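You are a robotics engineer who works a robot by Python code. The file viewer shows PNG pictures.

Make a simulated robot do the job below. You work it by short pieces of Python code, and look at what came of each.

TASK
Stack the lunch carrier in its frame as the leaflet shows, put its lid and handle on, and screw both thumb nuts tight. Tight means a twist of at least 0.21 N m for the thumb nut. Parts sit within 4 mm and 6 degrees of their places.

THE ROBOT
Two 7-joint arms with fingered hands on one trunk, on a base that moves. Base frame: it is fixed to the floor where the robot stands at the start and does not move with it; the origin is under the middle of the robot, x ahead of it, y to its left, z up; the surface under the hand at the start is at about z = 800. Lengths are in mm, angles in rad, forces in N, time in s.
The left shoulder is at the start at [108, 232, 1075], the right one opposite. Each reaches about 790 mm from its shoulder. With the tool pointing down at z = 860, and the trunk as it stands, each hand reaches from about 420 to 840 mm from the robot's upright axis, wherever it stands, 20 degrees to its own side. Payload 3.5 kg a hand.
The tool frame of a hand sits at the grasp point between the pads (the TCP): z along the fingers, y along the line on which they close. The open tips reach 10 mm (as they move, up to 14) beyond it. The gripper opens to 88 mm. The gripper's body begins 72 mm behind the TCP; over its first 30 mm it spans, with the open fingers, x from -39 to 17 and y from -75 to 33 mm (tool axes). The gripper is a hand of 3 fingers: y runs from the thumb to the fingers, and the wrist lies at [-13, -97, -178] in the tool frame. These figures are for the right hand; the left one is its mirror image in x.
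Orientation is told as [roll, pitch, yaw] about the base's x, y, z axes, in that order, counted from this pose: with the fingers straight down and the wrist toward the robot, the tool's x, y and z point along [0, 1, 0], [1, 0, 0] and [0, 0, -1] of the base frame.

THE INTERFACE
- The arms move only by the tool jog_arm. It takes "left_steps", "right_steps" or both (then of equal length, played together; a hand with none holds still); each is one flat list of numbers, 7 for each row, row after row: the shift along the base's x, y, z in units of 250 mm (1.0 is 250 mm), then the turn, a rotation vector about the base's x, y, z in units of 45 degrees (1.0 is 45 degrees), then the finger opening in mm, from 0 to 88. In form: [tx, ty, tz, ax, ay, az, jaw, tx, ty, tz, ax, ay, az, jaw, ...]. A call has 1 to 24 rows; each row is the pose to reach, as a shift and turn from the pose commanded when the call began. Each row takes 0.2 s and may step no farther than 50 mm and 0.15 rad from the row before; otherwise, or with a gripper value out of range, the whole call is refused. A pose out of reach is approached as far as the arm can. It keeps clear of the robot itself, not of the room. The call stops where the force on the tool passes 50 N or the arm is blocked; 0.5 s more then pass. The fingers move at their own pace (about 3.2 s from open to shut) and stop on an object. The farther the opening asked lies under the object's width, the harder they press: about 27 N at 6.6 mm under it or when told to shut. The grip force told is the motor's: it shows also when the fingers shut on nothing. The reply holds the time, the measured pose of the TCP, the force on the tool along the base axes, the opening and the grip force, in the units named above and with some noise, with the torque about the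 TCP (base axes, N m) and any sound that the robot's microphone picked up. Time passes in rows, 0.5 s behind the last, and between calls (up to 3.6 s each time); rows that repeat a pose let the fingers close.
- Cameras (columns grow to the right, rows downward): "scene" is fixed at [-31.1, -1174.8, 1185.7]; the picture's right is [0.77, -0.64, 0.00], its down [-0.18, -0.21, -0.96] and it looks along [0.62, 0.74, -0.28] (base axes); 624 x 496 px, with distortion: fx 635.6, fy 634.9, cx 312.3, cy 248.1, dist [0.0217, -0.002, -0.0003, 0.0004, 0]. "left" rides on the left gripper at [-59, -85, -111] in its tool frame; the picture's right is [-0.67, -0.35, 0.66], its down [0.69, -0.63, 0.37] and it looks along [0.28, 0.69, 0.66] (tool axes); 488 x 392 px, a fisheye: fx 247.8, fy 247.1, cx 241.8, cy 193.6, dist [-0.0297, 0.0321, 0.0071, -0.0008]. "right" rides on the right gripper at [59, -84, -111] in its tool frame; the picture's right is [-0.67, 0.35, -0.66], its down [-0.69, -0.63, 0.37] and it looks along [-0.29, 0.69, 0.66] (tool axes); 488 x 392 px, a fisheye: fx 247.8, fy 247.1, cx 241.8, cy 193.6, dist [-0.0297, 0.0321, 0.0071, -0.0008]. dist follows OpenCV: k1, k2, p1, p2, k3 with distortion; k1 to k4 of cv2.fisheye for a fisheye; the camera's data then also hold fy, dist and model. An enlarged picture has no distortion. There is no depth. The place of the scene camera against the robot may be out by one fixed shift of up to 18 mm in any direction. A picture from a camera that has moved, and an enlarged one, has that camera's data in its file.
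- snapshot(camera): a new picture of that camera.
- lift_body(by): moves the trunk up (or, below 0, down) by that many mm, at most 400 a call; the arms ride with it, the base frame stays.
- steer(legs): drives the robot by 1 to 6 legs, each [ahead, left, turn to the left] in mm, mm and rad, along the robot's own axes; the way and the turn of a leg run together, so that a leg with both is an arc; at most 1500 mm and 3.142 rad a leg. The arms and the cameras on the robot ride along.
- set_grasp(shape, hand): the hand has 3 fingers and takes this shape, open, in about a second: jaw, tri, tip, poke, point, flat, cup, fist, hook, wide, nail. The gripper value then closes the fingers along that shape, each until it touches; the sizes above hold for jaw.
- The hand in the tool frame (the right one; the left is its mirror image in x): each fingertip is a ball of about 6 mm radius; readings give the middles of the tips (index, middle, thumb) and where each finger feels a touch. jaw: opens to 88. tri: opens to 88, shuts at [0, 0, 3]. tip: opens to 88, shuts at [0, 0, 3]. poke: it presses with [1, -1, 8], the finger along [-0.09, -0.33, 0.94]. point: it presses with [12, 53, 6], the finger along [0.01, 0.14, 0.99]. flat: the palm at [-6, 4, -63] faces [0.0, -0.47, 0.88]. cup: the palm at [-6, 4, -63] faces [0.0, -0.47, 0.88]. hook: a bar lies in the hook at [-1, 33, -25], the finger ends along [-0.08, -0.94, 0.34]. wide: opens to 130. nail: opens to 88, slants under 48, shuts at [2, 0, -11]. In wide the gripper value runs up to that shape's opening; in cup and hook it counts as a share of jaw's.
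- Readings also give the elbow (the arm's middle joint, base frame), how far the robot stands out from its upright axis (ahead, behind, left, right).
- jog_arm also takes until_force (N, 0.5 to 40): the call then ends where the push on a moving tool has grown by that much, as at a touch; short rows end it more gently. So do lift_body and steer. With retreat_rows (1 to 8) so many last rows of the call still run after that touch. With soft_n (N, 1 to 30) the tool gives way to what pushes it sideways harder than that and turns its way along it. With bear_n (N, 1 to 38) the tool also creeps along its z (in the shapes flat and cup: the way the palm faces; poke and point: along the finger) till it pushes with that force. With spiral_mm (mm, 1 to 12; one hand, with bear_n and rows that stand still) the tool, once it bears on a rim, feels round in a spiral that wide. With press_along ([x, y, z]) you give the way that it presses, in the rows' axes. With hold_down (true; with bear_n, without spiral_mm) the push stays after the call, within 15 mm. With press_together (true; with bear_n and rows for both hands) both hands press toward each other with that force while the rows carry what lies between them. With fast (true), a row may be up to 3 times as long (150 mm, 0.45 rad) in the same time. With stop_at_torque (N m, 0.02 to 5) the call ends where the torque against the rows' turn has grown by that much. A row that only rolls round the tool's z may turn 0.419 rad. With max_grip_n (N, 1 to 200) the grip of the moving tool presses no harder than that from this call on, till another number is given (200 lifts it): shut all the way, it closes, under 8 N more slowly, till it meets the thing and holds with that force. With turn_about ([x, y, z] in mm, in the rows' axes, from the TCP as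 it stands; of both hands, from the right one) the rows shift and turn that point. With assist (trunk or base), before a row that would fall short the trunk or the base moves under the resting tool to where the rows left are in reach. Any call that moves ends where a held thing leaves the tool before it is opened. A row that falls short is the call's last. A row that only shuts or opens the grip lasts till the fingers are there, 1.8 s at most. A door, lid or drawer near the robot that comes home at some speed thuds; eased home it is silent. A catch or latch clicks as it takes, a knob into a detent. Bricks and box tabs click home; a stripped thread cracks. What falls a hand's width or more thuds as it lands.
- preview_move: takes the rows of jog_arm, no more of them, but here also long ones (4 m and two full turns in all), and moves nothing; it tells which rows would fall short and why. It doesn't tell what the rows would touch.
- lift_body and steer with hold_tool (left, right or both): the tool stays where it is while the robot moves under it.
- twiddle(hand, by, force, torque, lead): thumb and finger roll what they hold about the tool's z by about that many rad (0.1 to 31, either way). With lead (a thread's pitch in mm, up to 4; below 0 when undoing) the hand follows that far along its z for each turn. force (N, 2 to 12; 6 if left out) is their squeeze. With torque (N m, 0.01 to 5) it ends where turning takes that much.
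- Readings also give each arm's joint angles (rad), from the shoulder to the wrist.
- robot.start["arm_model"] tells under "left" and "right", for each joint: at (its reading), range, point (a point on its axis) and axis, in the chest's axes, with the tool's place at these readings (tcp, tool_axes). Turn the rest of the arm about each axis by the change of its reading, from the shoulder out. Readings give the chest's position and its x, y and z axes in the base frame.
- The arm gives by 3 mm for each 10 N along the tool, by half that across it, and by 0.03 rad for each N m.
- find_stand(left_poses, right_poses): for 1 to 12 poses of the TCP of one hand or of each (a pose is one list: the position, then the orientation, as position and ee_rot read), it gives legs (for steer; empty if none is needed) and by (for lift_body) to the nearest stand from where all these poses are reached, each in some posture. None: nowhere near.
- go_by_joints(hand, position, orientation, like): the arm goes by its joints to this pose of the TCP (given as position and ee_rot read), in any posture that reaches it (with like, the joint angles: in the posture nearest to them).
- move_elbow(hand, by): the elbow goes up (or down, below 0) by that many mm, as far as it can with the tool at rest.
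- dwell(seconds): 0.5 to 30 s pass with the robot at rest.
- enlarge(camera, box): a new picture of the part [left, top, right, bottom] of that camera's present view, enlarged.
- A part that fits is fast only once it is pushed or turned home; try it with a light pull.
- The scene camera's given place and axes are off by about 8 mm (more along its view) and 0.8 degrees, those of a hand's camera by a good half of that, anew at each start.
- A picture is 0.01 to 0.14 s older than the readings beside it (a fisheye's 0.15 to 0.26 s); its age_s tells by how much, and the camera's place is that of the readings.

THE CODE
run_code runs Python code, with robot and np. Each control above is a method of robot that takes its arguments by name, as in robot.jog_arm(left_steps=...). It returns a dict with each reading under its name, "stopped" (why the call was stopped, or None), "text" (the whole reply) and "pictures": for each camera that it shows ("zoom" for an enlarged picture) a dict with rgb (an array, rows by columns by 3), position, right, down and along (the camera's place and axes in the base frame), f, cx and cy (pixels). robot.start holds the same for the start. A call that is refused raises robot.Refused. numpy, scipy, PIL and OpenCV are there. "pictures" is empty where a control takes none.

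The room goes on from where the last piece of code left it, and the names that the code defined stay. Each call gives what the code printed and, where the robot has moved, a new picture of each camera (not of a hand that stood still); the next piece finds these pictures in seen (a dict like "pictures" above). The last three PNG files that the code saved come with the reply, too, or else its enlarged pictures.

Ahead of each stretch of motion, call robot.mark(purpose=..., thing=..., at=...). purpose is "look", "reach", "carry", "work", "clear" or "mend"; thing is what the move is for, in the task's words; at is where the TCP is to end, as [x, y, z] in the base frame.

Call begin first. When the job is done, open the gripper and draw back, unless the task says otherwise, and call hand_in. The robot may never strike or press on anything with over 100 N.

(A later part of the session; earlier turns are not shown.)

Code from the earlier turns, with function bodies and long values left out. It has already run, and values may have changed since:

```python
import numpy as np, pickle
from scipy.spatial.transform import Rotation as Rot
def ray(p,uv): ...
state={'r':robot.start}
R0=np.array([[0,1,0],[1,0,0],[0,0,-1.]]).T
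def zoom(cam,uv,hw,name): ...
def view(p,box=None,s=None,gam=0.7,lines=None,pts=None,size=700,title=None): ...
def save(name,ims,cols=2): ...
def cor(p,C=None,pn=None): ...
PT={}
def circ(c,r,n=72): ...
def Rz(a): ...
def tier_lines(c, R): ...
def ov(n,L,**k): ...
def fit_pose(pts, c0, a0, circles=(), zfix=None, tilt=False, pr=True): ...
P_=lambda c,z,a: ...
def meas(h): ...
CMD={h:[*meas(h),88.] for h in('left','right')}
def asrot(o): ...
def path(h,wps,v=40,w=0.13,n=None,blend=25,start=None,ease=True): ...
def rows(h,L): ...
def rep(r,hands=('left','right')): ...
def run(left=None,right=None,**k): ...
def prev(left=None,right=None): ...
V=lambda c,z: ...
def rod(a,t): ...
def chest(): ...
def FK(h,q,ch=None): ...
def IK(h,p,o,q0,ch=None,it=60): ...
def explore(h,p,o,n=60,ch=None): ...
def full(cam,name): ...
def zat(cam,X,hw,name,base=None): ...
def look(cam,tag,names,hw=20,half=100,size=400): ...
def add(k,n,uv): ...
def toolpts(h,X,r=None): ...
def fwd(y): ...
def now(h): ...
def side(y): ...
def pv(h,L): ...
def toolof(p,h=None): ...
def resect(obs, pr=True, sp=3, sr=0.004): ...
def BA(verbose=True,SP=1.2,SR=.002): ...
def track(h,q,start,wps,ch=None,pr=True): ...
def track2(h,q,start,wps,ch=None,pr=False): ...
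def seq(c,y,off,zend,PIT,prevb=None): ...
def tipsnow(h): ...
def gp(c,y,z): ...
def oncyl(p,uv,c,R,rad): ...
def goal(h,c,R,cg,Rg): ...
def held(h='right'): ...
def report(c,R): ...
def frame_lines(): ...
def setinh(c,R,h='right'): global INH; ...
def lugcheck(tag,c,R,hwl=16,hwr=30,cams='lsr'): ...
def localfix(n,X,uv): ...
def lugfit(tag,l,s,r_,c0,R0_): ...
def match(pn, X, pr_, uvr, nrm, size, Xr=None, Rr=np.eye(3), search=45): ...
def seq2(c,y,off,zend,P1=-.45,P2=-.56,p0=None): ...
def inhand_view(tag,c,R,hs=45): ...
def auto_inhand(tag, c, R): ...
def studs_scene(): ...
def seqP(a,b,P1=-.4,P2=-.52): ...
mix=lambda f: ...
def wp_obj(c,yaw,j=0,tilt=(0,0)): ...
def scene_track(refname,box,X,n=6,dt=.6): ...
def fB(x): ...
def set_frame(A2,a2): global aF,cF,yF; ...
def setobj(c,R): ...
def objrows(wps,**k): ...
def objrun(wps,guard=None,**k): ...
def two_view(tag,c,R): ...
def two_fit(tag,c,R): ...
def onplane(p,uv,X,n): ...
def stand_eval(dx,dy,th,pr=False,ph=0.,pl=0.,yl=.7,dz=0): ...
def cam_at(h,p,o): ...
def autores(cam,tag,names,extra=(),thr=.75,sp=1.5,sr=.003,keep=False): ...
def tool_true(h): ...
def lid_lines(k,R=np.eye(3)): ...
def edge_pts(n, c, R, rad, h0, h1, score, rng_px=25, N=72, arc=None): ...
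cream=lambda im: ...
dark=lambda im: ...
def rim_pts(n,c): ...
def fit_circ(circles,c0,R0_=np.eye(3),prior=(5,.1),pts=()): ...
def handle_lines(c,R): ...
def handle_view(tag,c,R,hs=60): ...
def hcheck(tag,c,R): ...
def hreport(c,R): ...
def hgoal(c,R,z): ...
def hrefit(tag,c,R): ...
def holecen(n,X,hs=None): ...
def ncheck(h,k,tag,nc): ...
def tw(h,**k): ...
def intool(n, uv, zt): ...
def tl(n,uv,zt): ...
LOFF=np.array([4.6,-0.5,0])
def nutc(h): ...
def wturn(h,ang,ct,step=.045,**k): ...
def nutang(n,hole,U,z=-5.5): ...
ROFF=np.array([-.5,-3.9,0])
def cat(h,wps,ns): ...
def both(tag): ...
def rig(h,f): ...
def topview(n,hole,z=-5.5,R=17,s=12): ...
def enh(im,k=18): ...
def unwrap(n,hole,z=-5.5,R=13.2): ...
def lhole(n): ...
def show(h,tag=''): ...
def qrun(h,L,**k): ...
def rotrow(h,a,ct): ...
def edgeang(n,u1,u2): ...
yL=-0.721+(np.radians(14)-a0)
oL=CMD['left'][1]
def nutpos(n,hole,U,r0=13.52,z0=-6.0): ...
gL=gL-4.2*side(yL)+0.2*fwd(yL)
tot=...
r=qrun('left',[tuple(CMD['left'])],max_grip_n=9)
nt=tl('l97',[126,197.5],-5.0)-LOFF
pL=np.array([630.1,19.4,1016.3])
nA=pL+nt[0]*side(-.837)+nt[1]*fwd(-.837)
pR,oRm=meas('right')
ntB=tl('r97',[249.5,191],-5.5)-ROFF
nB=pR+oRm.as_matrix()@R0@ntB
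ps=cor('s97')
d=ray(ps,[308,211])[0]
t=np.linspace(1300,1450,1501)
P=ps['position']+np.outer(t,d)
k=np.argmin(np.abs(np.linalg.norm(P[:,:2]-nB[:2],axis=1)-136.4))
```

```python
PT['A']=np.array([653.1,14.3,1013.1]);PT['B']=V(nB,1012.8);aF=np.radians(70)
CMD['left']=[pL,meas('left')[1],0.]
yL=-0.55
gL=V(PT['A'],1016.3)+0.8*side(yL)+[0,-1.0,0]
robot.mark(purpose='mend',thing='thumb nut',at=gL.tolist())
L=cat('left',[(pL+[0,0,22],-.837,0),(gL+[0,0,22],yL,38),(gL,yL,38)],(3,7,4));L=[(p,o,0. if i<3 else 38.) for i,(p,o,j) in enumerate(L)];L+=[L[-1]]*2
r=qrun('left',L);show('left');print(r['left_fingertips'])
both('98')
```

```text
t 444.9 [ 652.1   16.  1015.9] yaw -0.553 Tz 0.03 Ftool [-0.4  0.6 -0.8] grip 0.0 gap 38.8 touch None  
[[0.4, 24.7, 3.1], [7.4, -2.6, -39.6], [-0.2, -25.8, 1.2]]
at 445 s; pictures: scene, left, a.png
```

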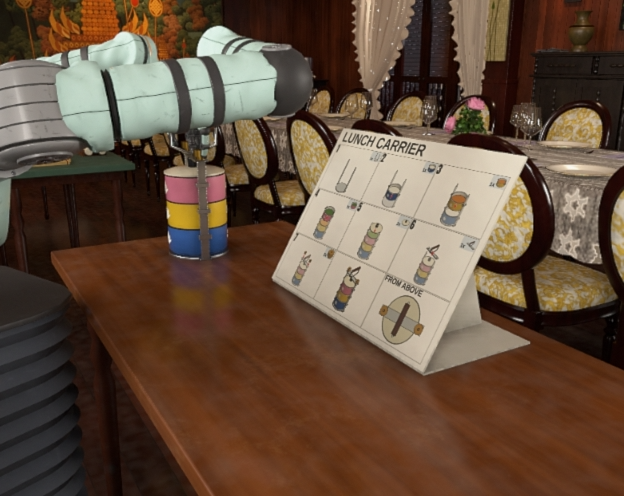

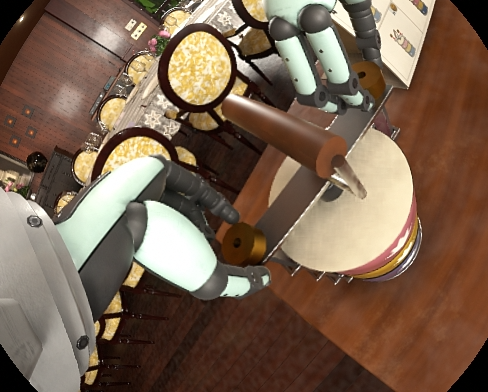

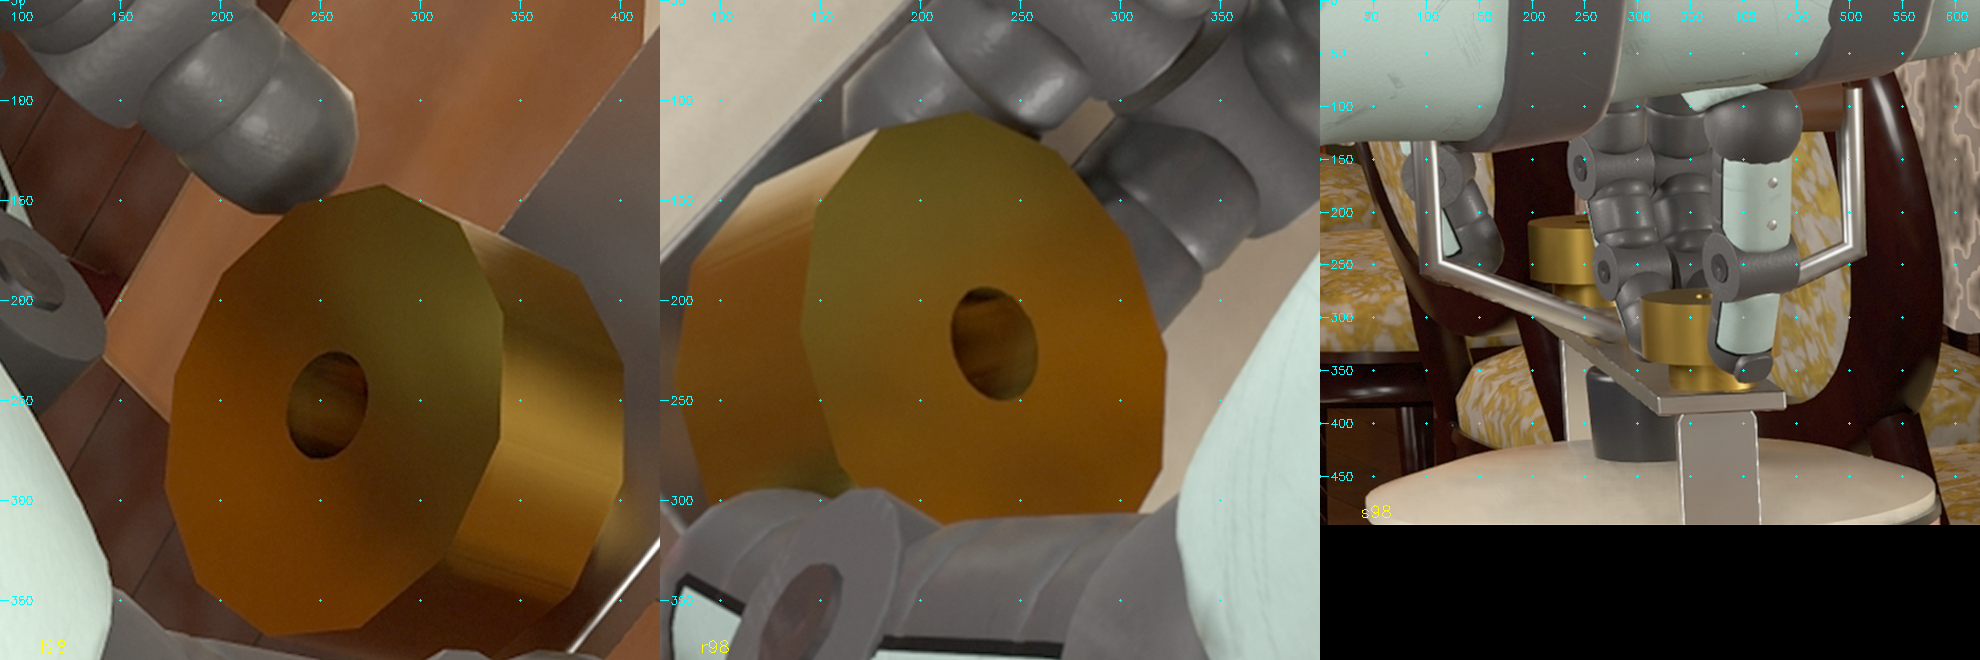

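```python
U=[(172,291),(177,239),(201,187),(240,152),(281,142),(320,161),(342,208),(340,268),(313,327),(270,364),(225,368),(188,342)]
nutang('l98',[253.5,252.3],U);print(nutpos('l98',[253.5,252.3],U))
def eang(n,u1,u2):
    d=tl(n,u1,13)-tl(n,u2,13);return np.degrees(np.arctan2(d[1],d[0]))%180
for n,ca,u1,u2 in(('l78',14.6,(408.5,302),(420,278)),('l89',14.3,(366,380),(420,320)),('l94',14.0,(366,380),(420,308)),('l95',14.0,(375,372),(420,311)),('l98',np.nan,(375,375),(420,320))):
    print(n,eang(n,u1,u2))
save('a.png',[view(n,box=[300,200,488,488],s=2.2) for n in('l89','l94','l95','l98')],4)
```

```text
l98 centre [-0.03 -0.9 ] r 13.41 corner angle in tool (cw+) deg -13.2 world (cw+) mod30 18.5
[ 0.19 -0.61 -5.13]
l78 153.32222084740638
l89 172.38126841370172
l94 166.61873359000185
l95 166.31437376556116
l98 169.52223055977595
at 445 s; pictures: a.png
```

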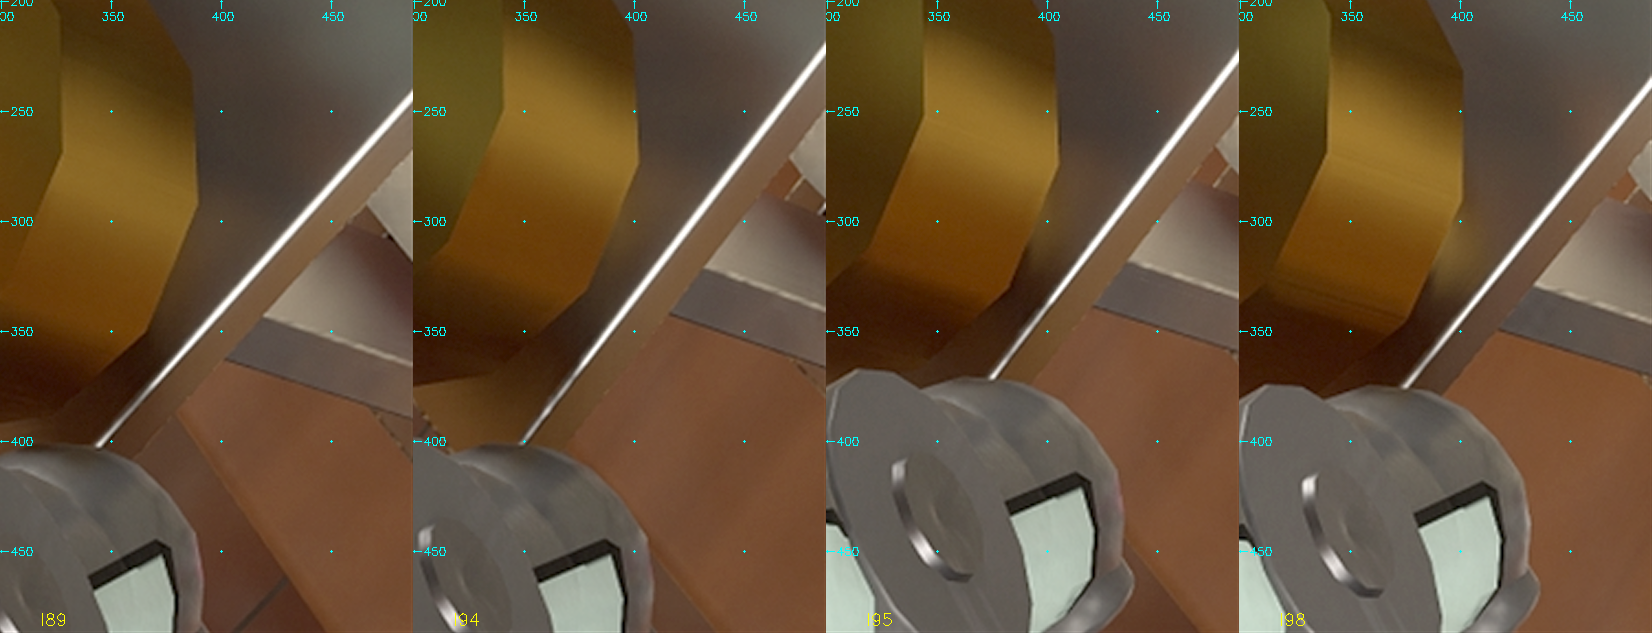

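```python
yL=-0.553-0.115;gL=gL+1.0*side(yL);oL=asrot(yL)
robot.mark(purpose='work',thing='thumb nut',at=gL.tolist())
r=qrun('left',path('left',[(gL,oL,34)],n=2)+[(gL,oL,34.)]*2);show('left')
both('99')
```

```text
t 445.9 [ 653.9   16.4 1016.1] yaw -0.670 Tz 0.00 Ftool [-0.8 -0.7 -0.2] grip 0.1 gap 34.6 touch None
at 446 s; pictures: scene, left, a.png
```

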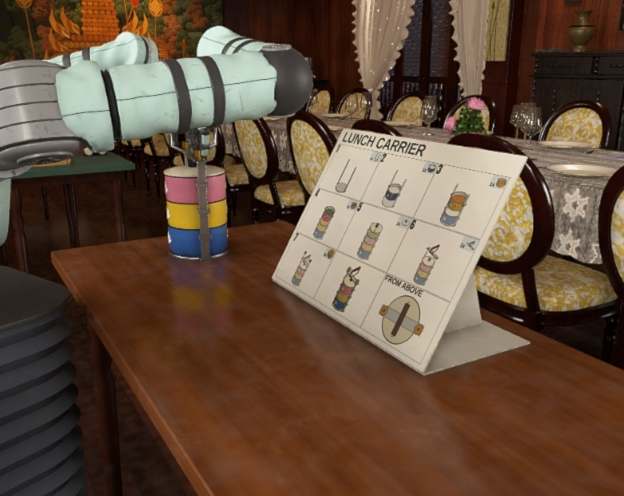

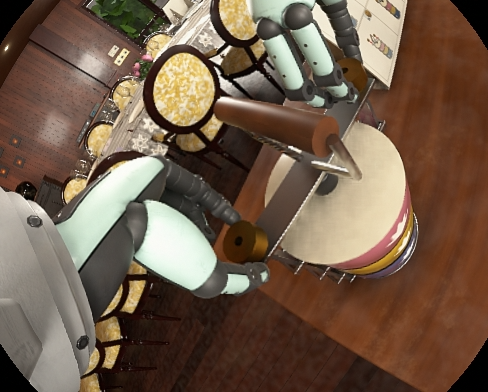

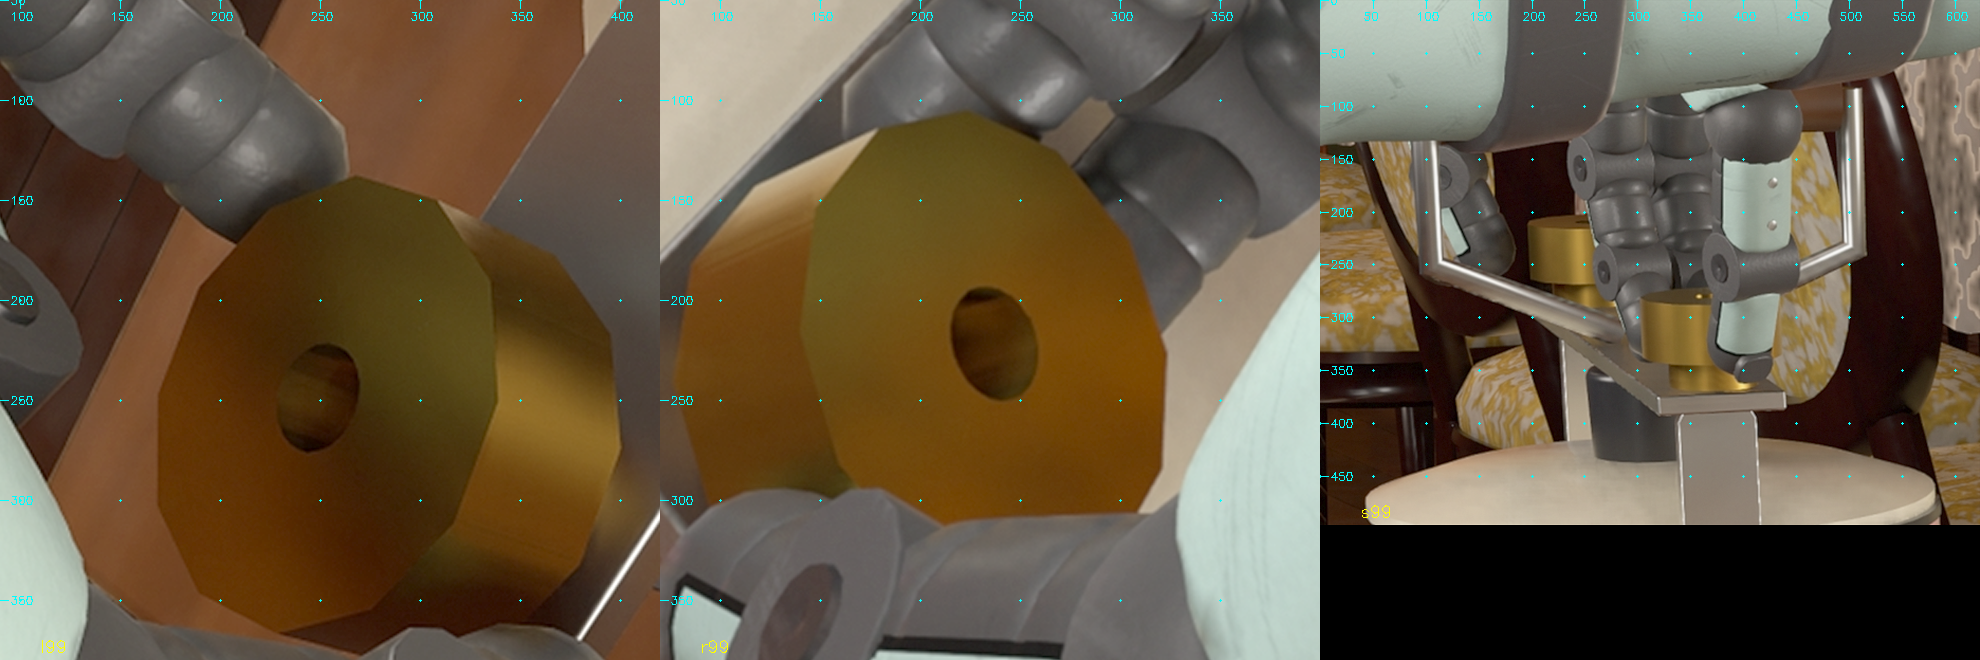

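```python
U=[(168,302),(169,247),(190,193),(227,154),(268,138),(308,150),(335,190),(339,250),(316,311),(275,355),(229,367),(189,346)]
nutang('l99',[248.7,248.5],U);print(nutpos('l99',[248.7,248.5],U))
def twist(h,ang,ct,thr,step=.045,jaw=14.,ngrip=3):
    p,o,j=CMD[h];c=p+o.as_matrix()@R0@np.r_[ct,0];n=int(round(ang/step));L=[(p,o,jaw)]*ngrip
    for a in np.linspace(0,ang,n+1)[1:]:
        D=Rot.from_rotvec([0,0,-a]);L.append((c+D.apply(p-c),D*o,jaw))
    L.append((L[-1][0],L[-1][1],36.))
    r=qrun(h,L,max_grip_n=200,stop_at_torque=thr);show(h,'twist');print('    ',r[h+'_fingertips'])
    if r['stopped']:
        p,o,j=CMD[h];r=qrun(h,[(p,o,36.)]);show(h,'open')
    return r
r=twist('left',0.315,[0,0],0.24)
both('100')
```

```text
l99 centre [-1.57 -0.76] r 13.38 corner angle in tool (cw+) deg 10.5 world (cw+) mod30 18.9
[-1.23 -0.29 -4.91]
twist t 449.5 [ 653.5   17.  1015.5] yaw -0.902 Tz 0.21 Ftool [1.4 1.5 0.5] grip 23.8 gap 19.1 touch [[0.3, 14.0, 3.0], None, [-3.0, -12.7, 1.9]] stopped in row 9 (left hand): the torque grew by the amount asked; the commanded pose is now the measured one 
     [[-0.4, 16.1, 3.3], [7.4, -2.3, -49.1], [-4.0, -16.6, 1.5]]
open t 450.9 [ 653.3   17.8 1016.7] yaw -0.909 Tz -0.01 Ftool [0.7 0.1 0.2] grip 0.1 gap 36.7 touch None
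at 451 s; pictures: scene, left, a.png
```

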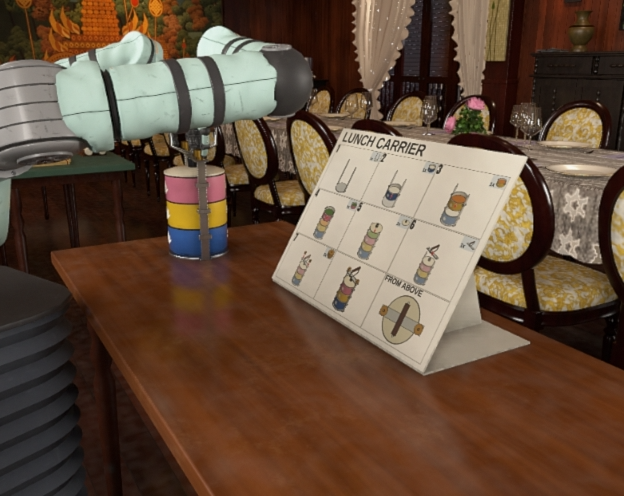

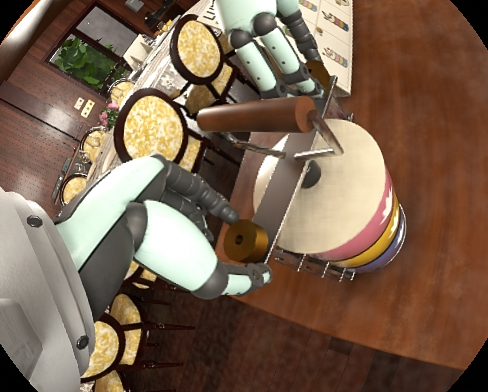

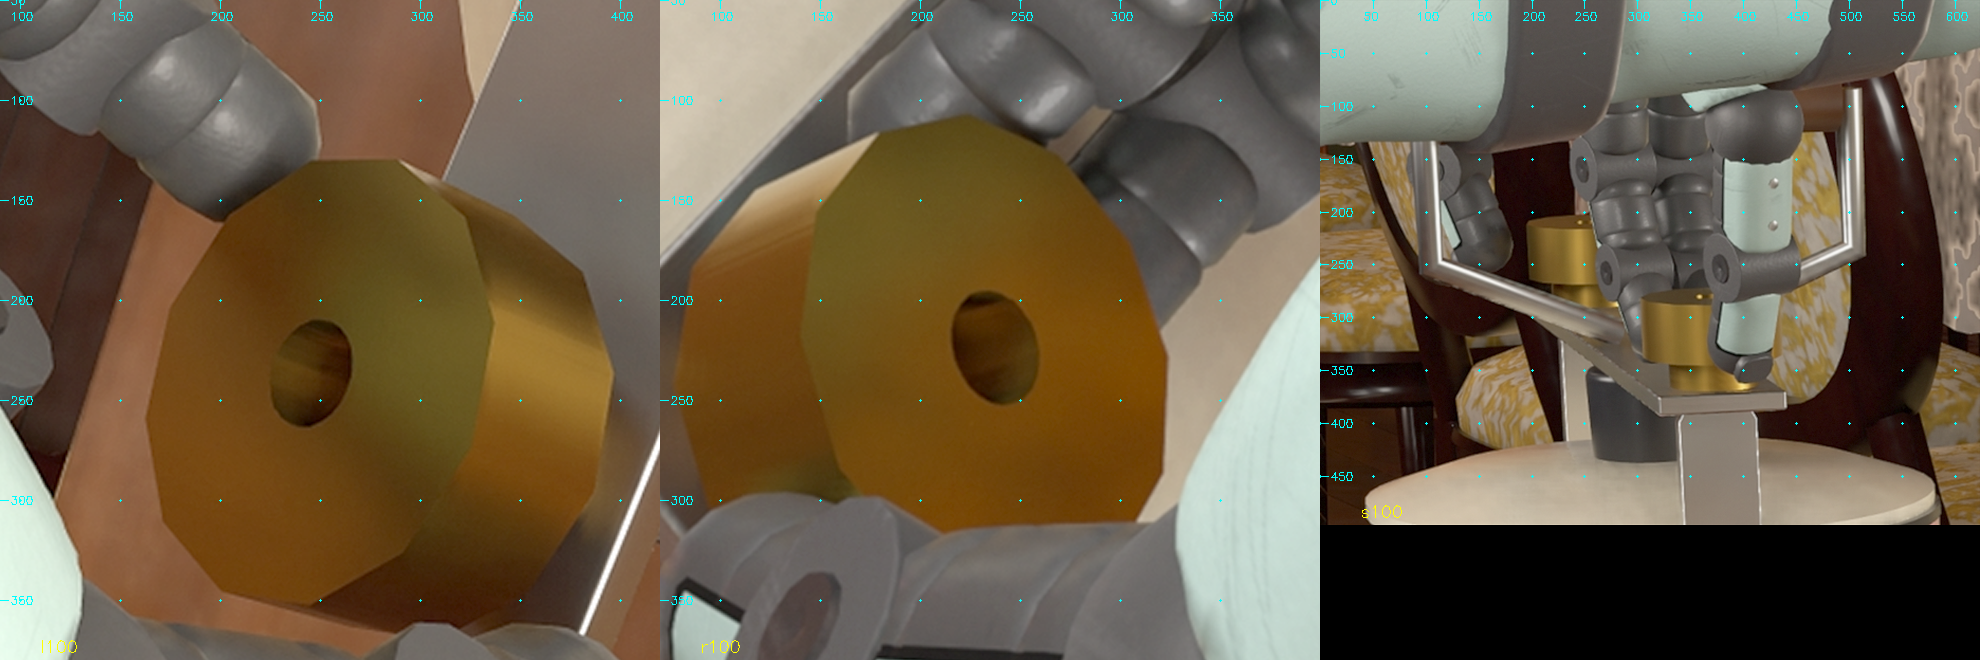

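```python
U=[(163,258),(175,203),(205,157),(246,129),(289,129),(322,158),(337,211),(325,275),(292,326),(245,353),(201,346),(171,310)]
a0=nutang('l100',[245.3,236.5],U);nt=nutpos('l100',[245.3,236.5],U);print(nt,'rel. to plate',(np.degrees(a0)-eang('l100',(381,366),(420,275)))%30)
p,o,j=CMD['left'];gL=p+(nt[0]+0.9)*side(-.909)
robot.mark(purpose='reach',thing='lunch carrier',at=gL.tolist())
r=qrun('left',[(gL,o,36.),(gL,o,32.),(gL,o,14.),(gL,o,14.)],max_grip_n=7);show('left','hold')
p,o,j=CMD['right']
robot.mark(purpose='mend',thing='thumb nut',at=p.tolist())
r=qrun('right',[(p,o,38.)]);show('right','open');show('left')
both('101')
```

```text
l100 centre [-1.73  0.15] r 13.46 corner angle in tool (cw+) deg -2.5 world (cw+) mod30 19.6
[-1.73  0.14 -5.51] rel. to plate 27.283007200885294
hold t 452.8 [ 652.6   15.4 1014.4] yaw -0.909 Tz -0.04 Ftool [-0.4  0.2 -1.3] grip 7.0 gap 24.5 touch [[-1.0, 14.4, 2.5], None, [-0.8, -14.1, 1.8]]  
open t 454.2 [ 605.7 -114.5 1014.9] yaw 1.417 Tz 0.02 Ftool [-0.2  0.   0.6] grip 0.0 gap 35.9 touch None  
 t 454.2 [ 652.6   15.3 1014.4] yaw -0.909 Tz -0.02 Ftool [ 1.1 -0.5 -0.6] grip 7.2 gap 24.6 touch [[0.3, 14.1, 3.0], None, [-1.3, -14.2, 2.0]]
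at 454 s; pictures: scene, right, left, a.png
```

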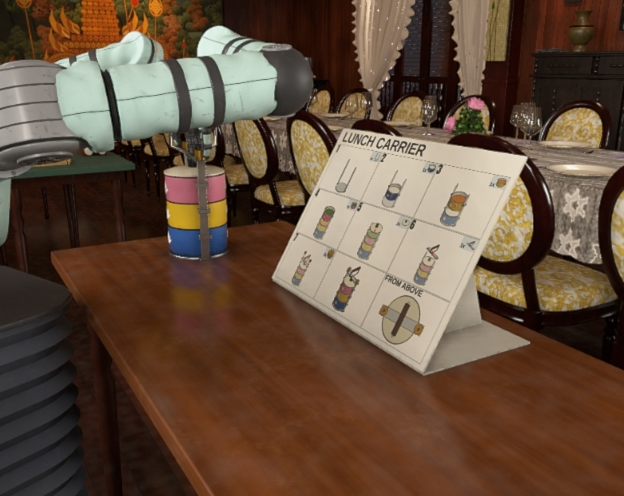

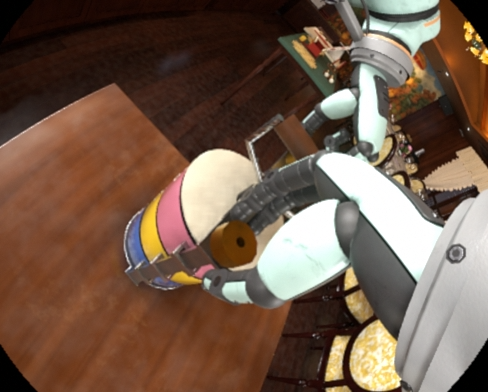

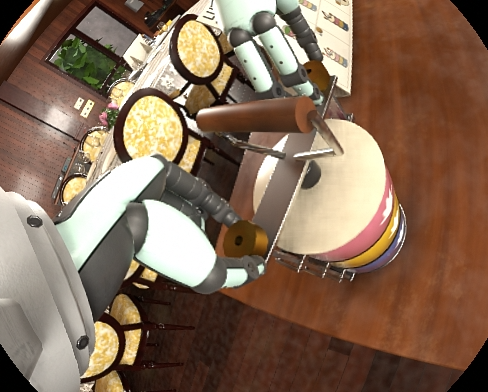

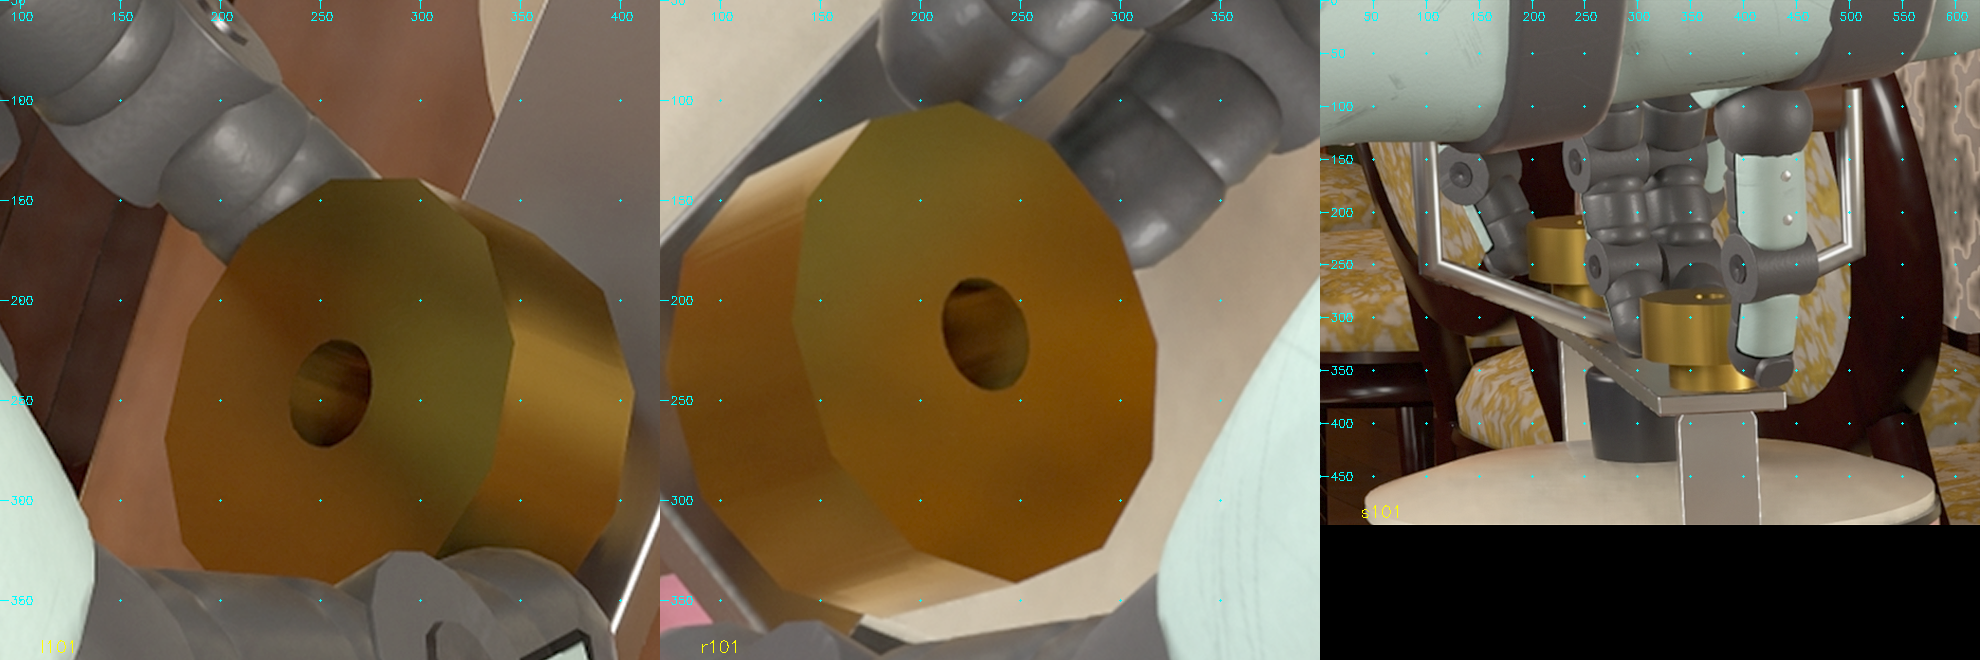

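```python
UB=[(136,210),(144,150),(176,110),(220,100),(264,120),(300,165),(319,222),(316,279),(292,323),(248,341),(199,325),(157,276)]
a0=nutang('r101',[232.7,217],UB);nt=nutpos('r101',[232.7,217],UB,r0=14.0);print(nt)
p,o,j=CMD['right'];yR=1.417+(np.radians(10.5-30)-a0);print(yR)
gR=p+nt[0]*side(1.417)+nt[1]*fwd(1.417)+0.6*side(yR)+1.2*fwd(yR);oR=Rot.from_rotvec([0,0,yR-1.417])*o
robot.mark(purpose='reach',thing='thumb nut',at=gR.tolist())
r=qrun('right',path('right',[(p+[0,0,18],o,38),(gR+[0,0,27]-10*fwd(yR),oR,50)],n=5,v=8,blend=4))
r=robot.set_grasp(shape='tip',hand='right');state['r']=r;CMD['right'][2]=88.;show('right','shape');print(r['right_fingertips'])
st=CMD['right'];L=[(st[0],oR,38.)]*0+[(a,b,38.) for a,b,c in path('right',[(gR+[0,0,17],oR,38),(gR,oR,38)],n=9,v=8,blend=4)]+[(gR,oR,38.)]*2
r=qrun('right',L);show('right','down');show('left')
both('102')
```

```text
r101 centre [-0.73  1.  ] r 13.99 corner angle in tool (cw+) deg -6.6 world (cw+) mod30 2.2
[-0.5   0.68 -5.91]
1.1918180851368976
shape t 456.6 [ 602.7 -121.1 1042.2] yaw 1.191 Tz -0.02 Ftool [-0.3 -0.4 -0.1] grip 0.0 gap 81.2 touch None  
[[-0.6, 48.4, 1.4], [-6.6, -3.4, -38.0], [0.1, -49.2, 1.8]]
down t 459.1 [ 606.2 -111.8 1015.2] yaw 1.191 Tz 0.01 Ftool [0.2 0.  0.6] grip 0.1 gap 39.5 touch None  
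 t 459.1 [ 652.6   15.3 1014.4] yaw -0.909 Tz -0.03 Ftool [ 1.2 -0.9 -0.4] grip 6.7 gap 24.3 touch [[-0.8, 13.5, 3.2], None, [-0.9, -14.8, 2.3]]
at 459 s; pictures: scene, right, a.png
```

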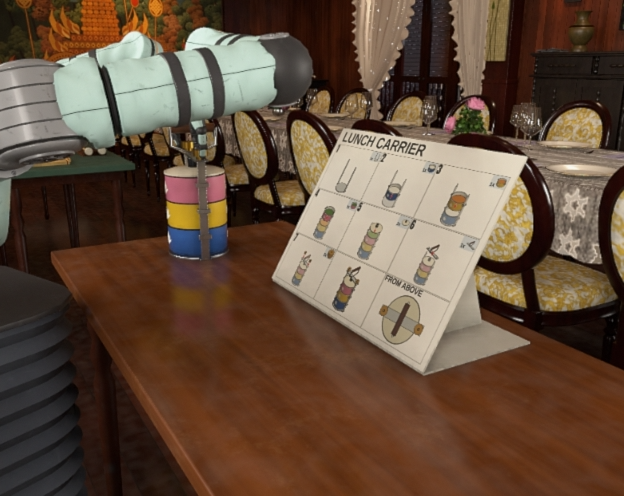

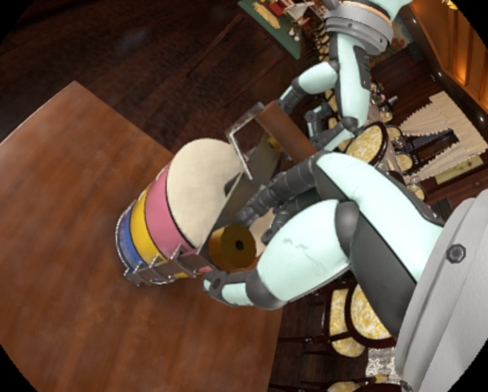

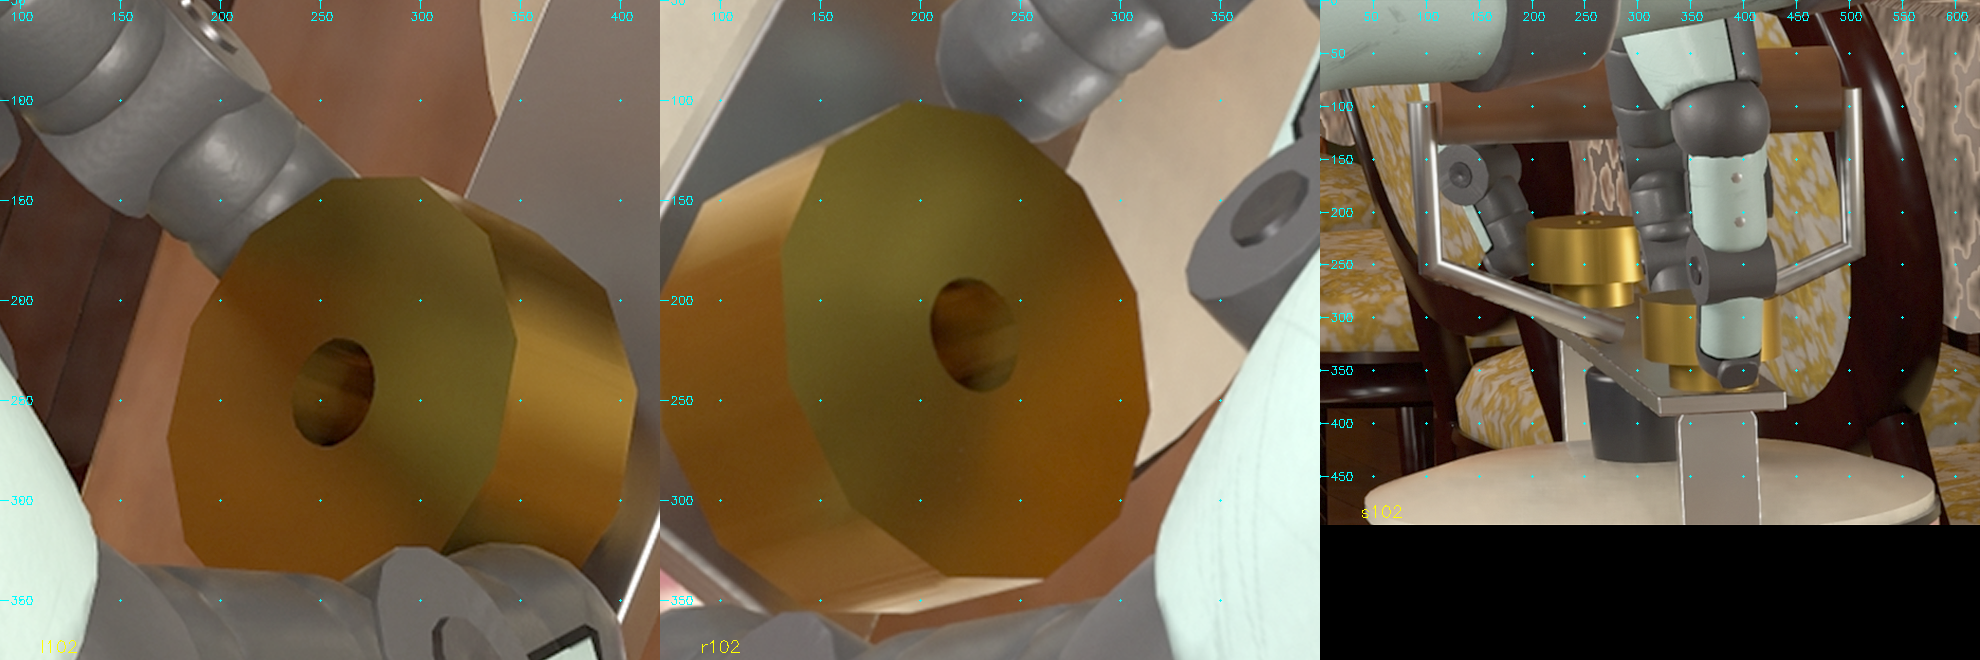

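```python
UB=[(131,174),(153,123),(193,101),(239,108),(281,143),(309,196),(315,255),(300,308),(263,339),(213,338),(165,302),(135,240)]
a0=nutang('r102',[227,217.5],UB);nt=nutpos('r102',[227,217.5],UB,r0=14.0);print(nt)
if abs(nt[0]+0.4)<0.9:
    robot.mark(purpose='work',thing='thumb nut',at=gR.tolist())
    r=twist('right',1.02,[0,-0.8],0.25,step=.06);show('left')
    both('103')
```

```text
r102 centre [-0.78 -0.77] r 14.04 corner angle in tool (cw+) deg 10.4 world (cw+) mod30 2.2
[-0.33 -1.36 -6.29]
twist t 466.2 [ 606.6 -112.  1015.3] yaw 0.224 Tz 0.22 Ftool [-1.  -0.7 -0.4] grip 23.1 gap 19.7 touch [[0.2, 14.7, 3.4], None, [0.3, -14.9, 3.0]] stopped in row 20 (right hand): the torque grew by the amount asked; the commanded pose is now the measured one 
     [[1.1, 16.3, 2.3], [-6.6, -1.2, -49.2], [-1.7, -17.4, 2.3]]
open t 467.7 [ 606.3 -113.2 1014.7] yaw 0.221 Tz 0.01 Ftool [-0.   0.1 -0.6] grip 0.1 gap 36.7 touch None  
 t 467.7 [ 652.7   15.2 1014.3] yaw -0.909 Tz -0.04 Ftool [ 1.6  0.1 -0.7] grip 7.2 gap 25.2 touch [[-0.4, 14.3, 2.9], None, [-1.2, -14.0, 1.8]]
at 468 s; pictures: scene, right, a.png
```

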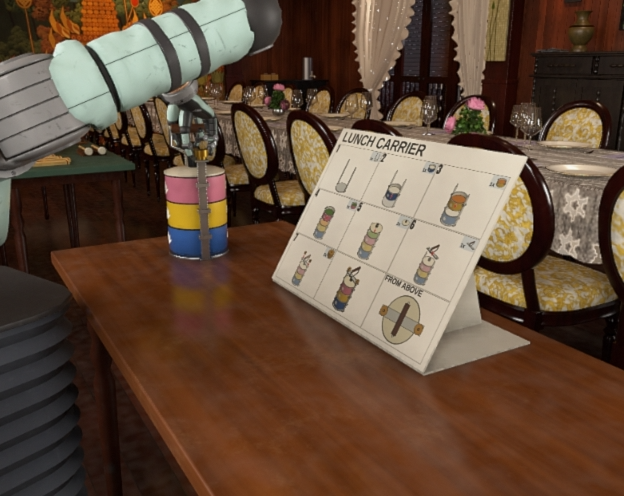

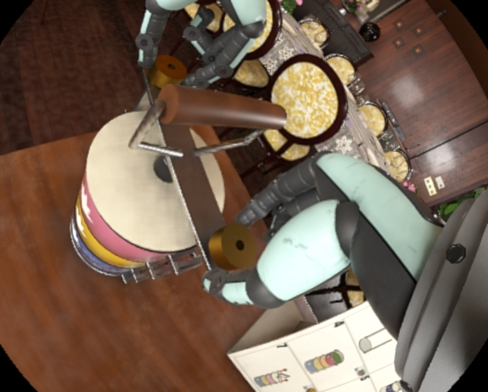

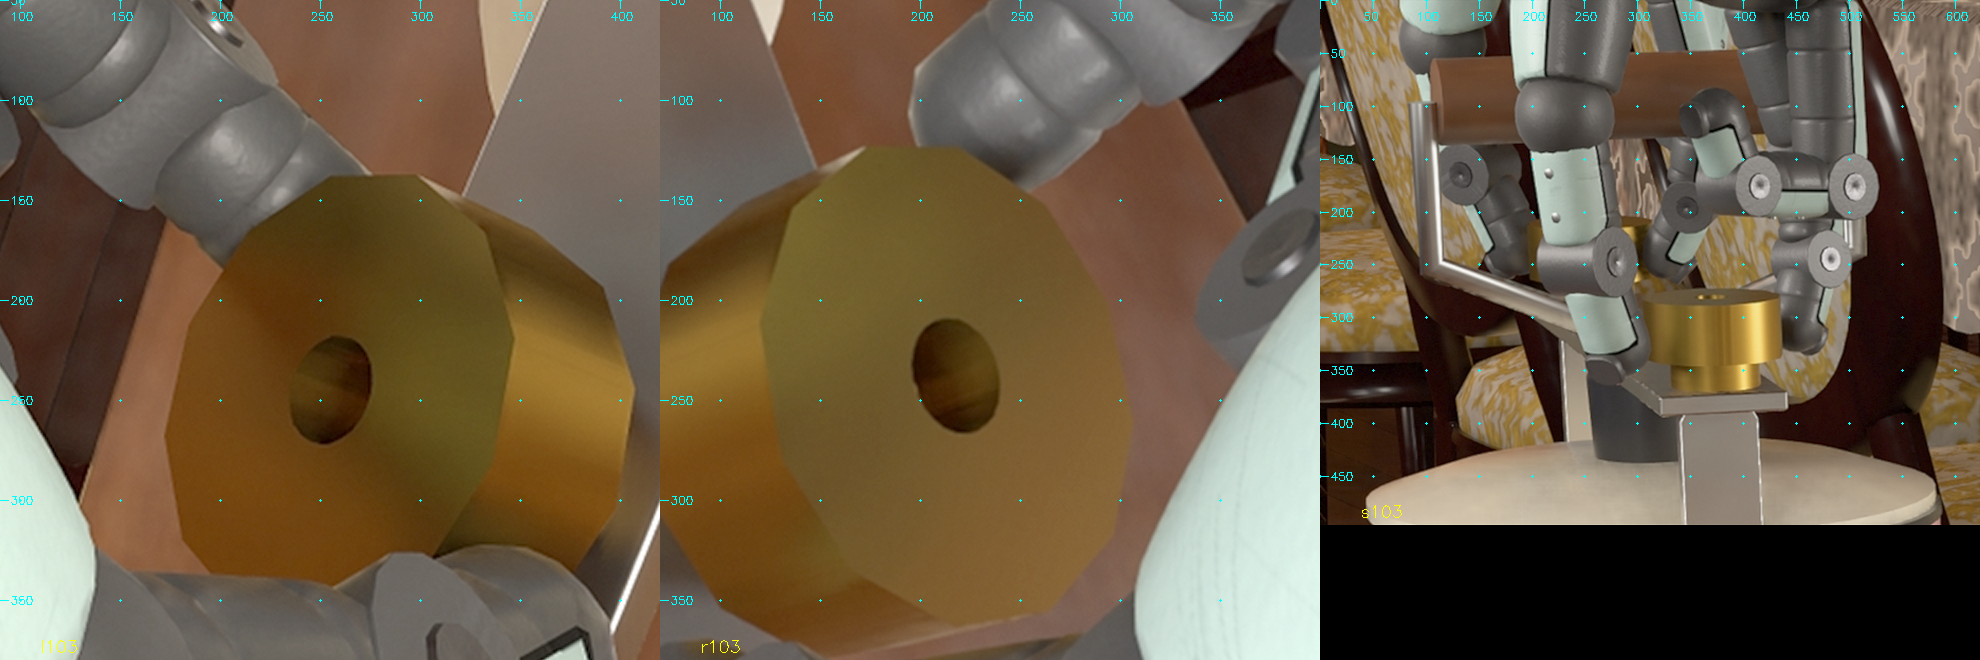

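```python
UB=[(120,210),(136,154),(173,123),(220,124),(265,152),(296,203),(306,262),(297,318),(266,355),(219,362),(167,335),(131,278)]
a0=nutang('r103',[218,238],UB);nt=nutpos('r103',[218,238],UB,r0=14.0);print(nt)
p,o,j=CMD['right'];y0=0.221;yR=y0+(np.radians(10.5)-a0);print(yR)
gR=p+nt[0]*side(y0)+nt[1]*fwd(y0)+0.4*side(yR)+1.2*fwd(yR);oR=Rot.from_rotvec([0,0,yR-y0])*o
r=qrun('right',path('right',[(gR,oR,36)],n=2)+[(gR,oR,36.)]*2);show('right')
both('104')
```

```text
r103 centre [-1.38 -1.23] r 14.03 corner angle in tool (cw+) deg 3.2 world (cw+) mod30 20.5
[-0.97 -1.76 -6.22]
0.34873582999883845
 t 468.9 [ 606.2 -111.9 1014.8] yaw 0.348 Tz -0.06 Ftool [-0.3  0.2  0.4] grip 0.1 gap 36.7 touch None
at 469 s; pictures: scene, right, a.png
```

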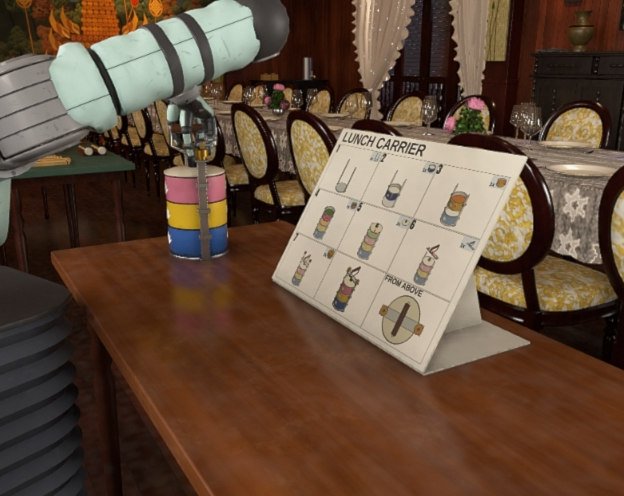

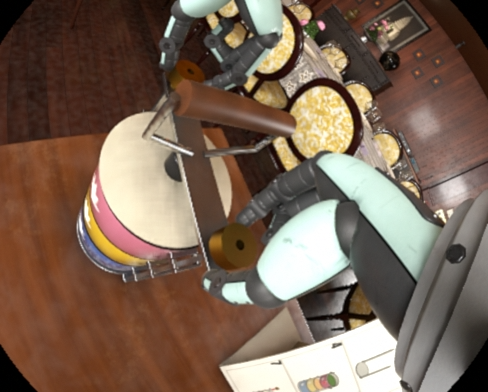

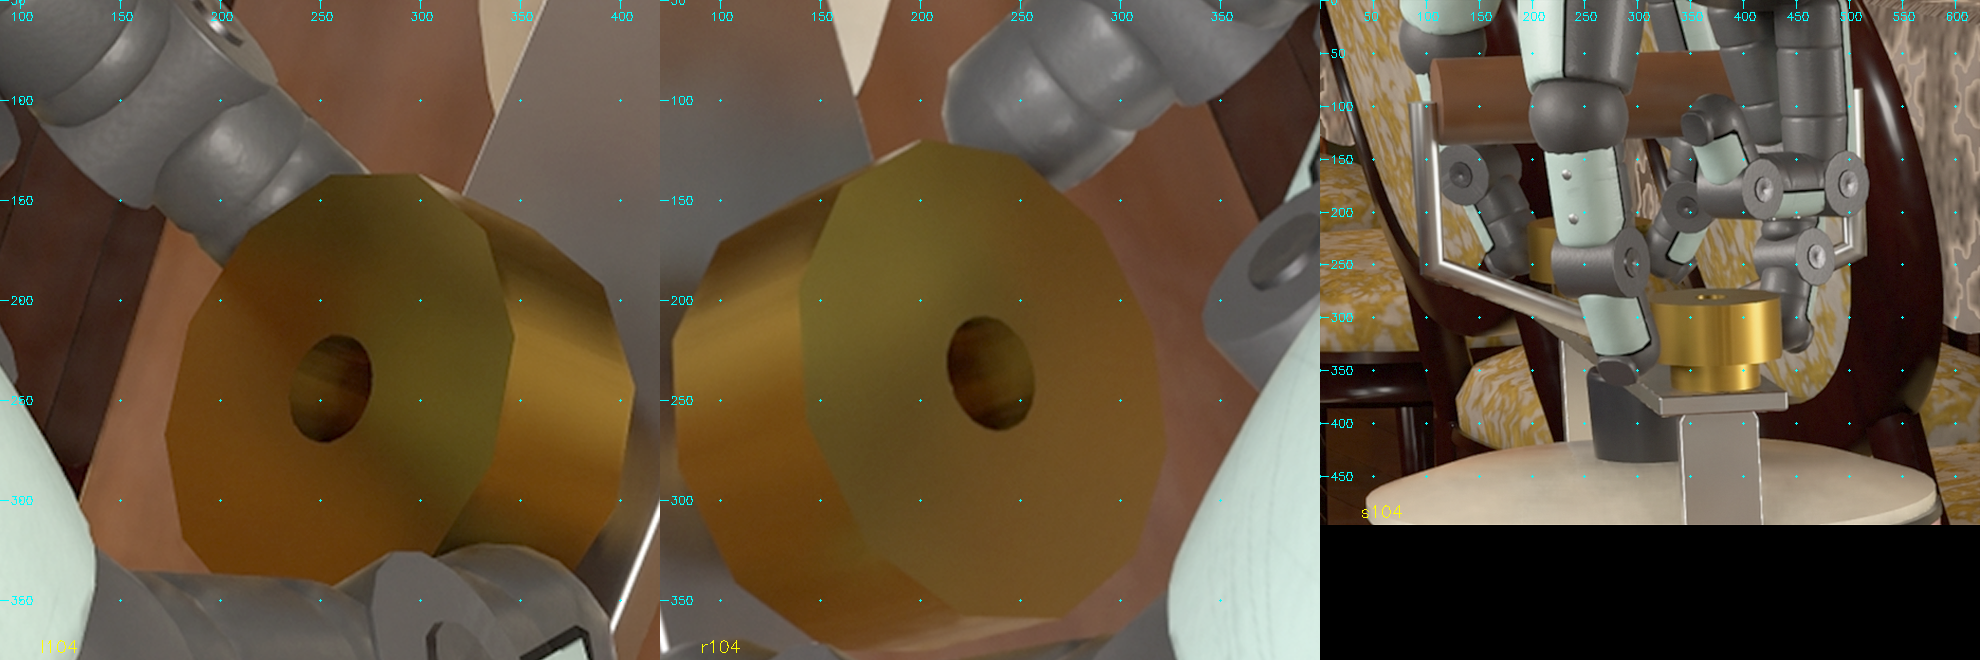

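```python
UB=[(139,193),(161,142),(202,119),(248,127),(290,162),(317,216),(323,275),(308,327),(270,358),(220,357),(172,321),(142,259)]
a0=nutang('r104',[235.3,236.5],UB);nt=nutpos('r104',[235.3,236.5],UB,r0=14.0);print(nt)
if abs(nt[0]+0.4)<1.1:
    r=twist('right',0.40,[-0.3,-0.8],0.31,step=.05);show('left')
    both('105')
```

```text
r104 centre [-1.01 -0.63] r 13.98 corner angle in tool (cw+) deg 10.8 world (cw+) mod30 20.8
[-0.8  -0.9  -5.87]
twist t 473.1 [ 606.3 -112.2 1014.8] yaw -0.052 Tz 0.00 Ftool [ 0.3  0.5 -0.2] grip 0.0 gap 37.1 touch None  
     [[-0.4, 25.2, 2.8], [-6.9, -3.8, -41.5], [-0.6, -25.1, 1.8]]
 t 473.1 [ 652.7   15.  1014.4] yaw -0.909 Tz -0.02 Ftool [ 1.   0.4 -0.7] grip 3.5 gap 24.7 touch [[-0.1, 14.9, 3.0], None, [-1.7, -12.7, 1.9]]
at 473 s; pictures: scene, right, a.png
```

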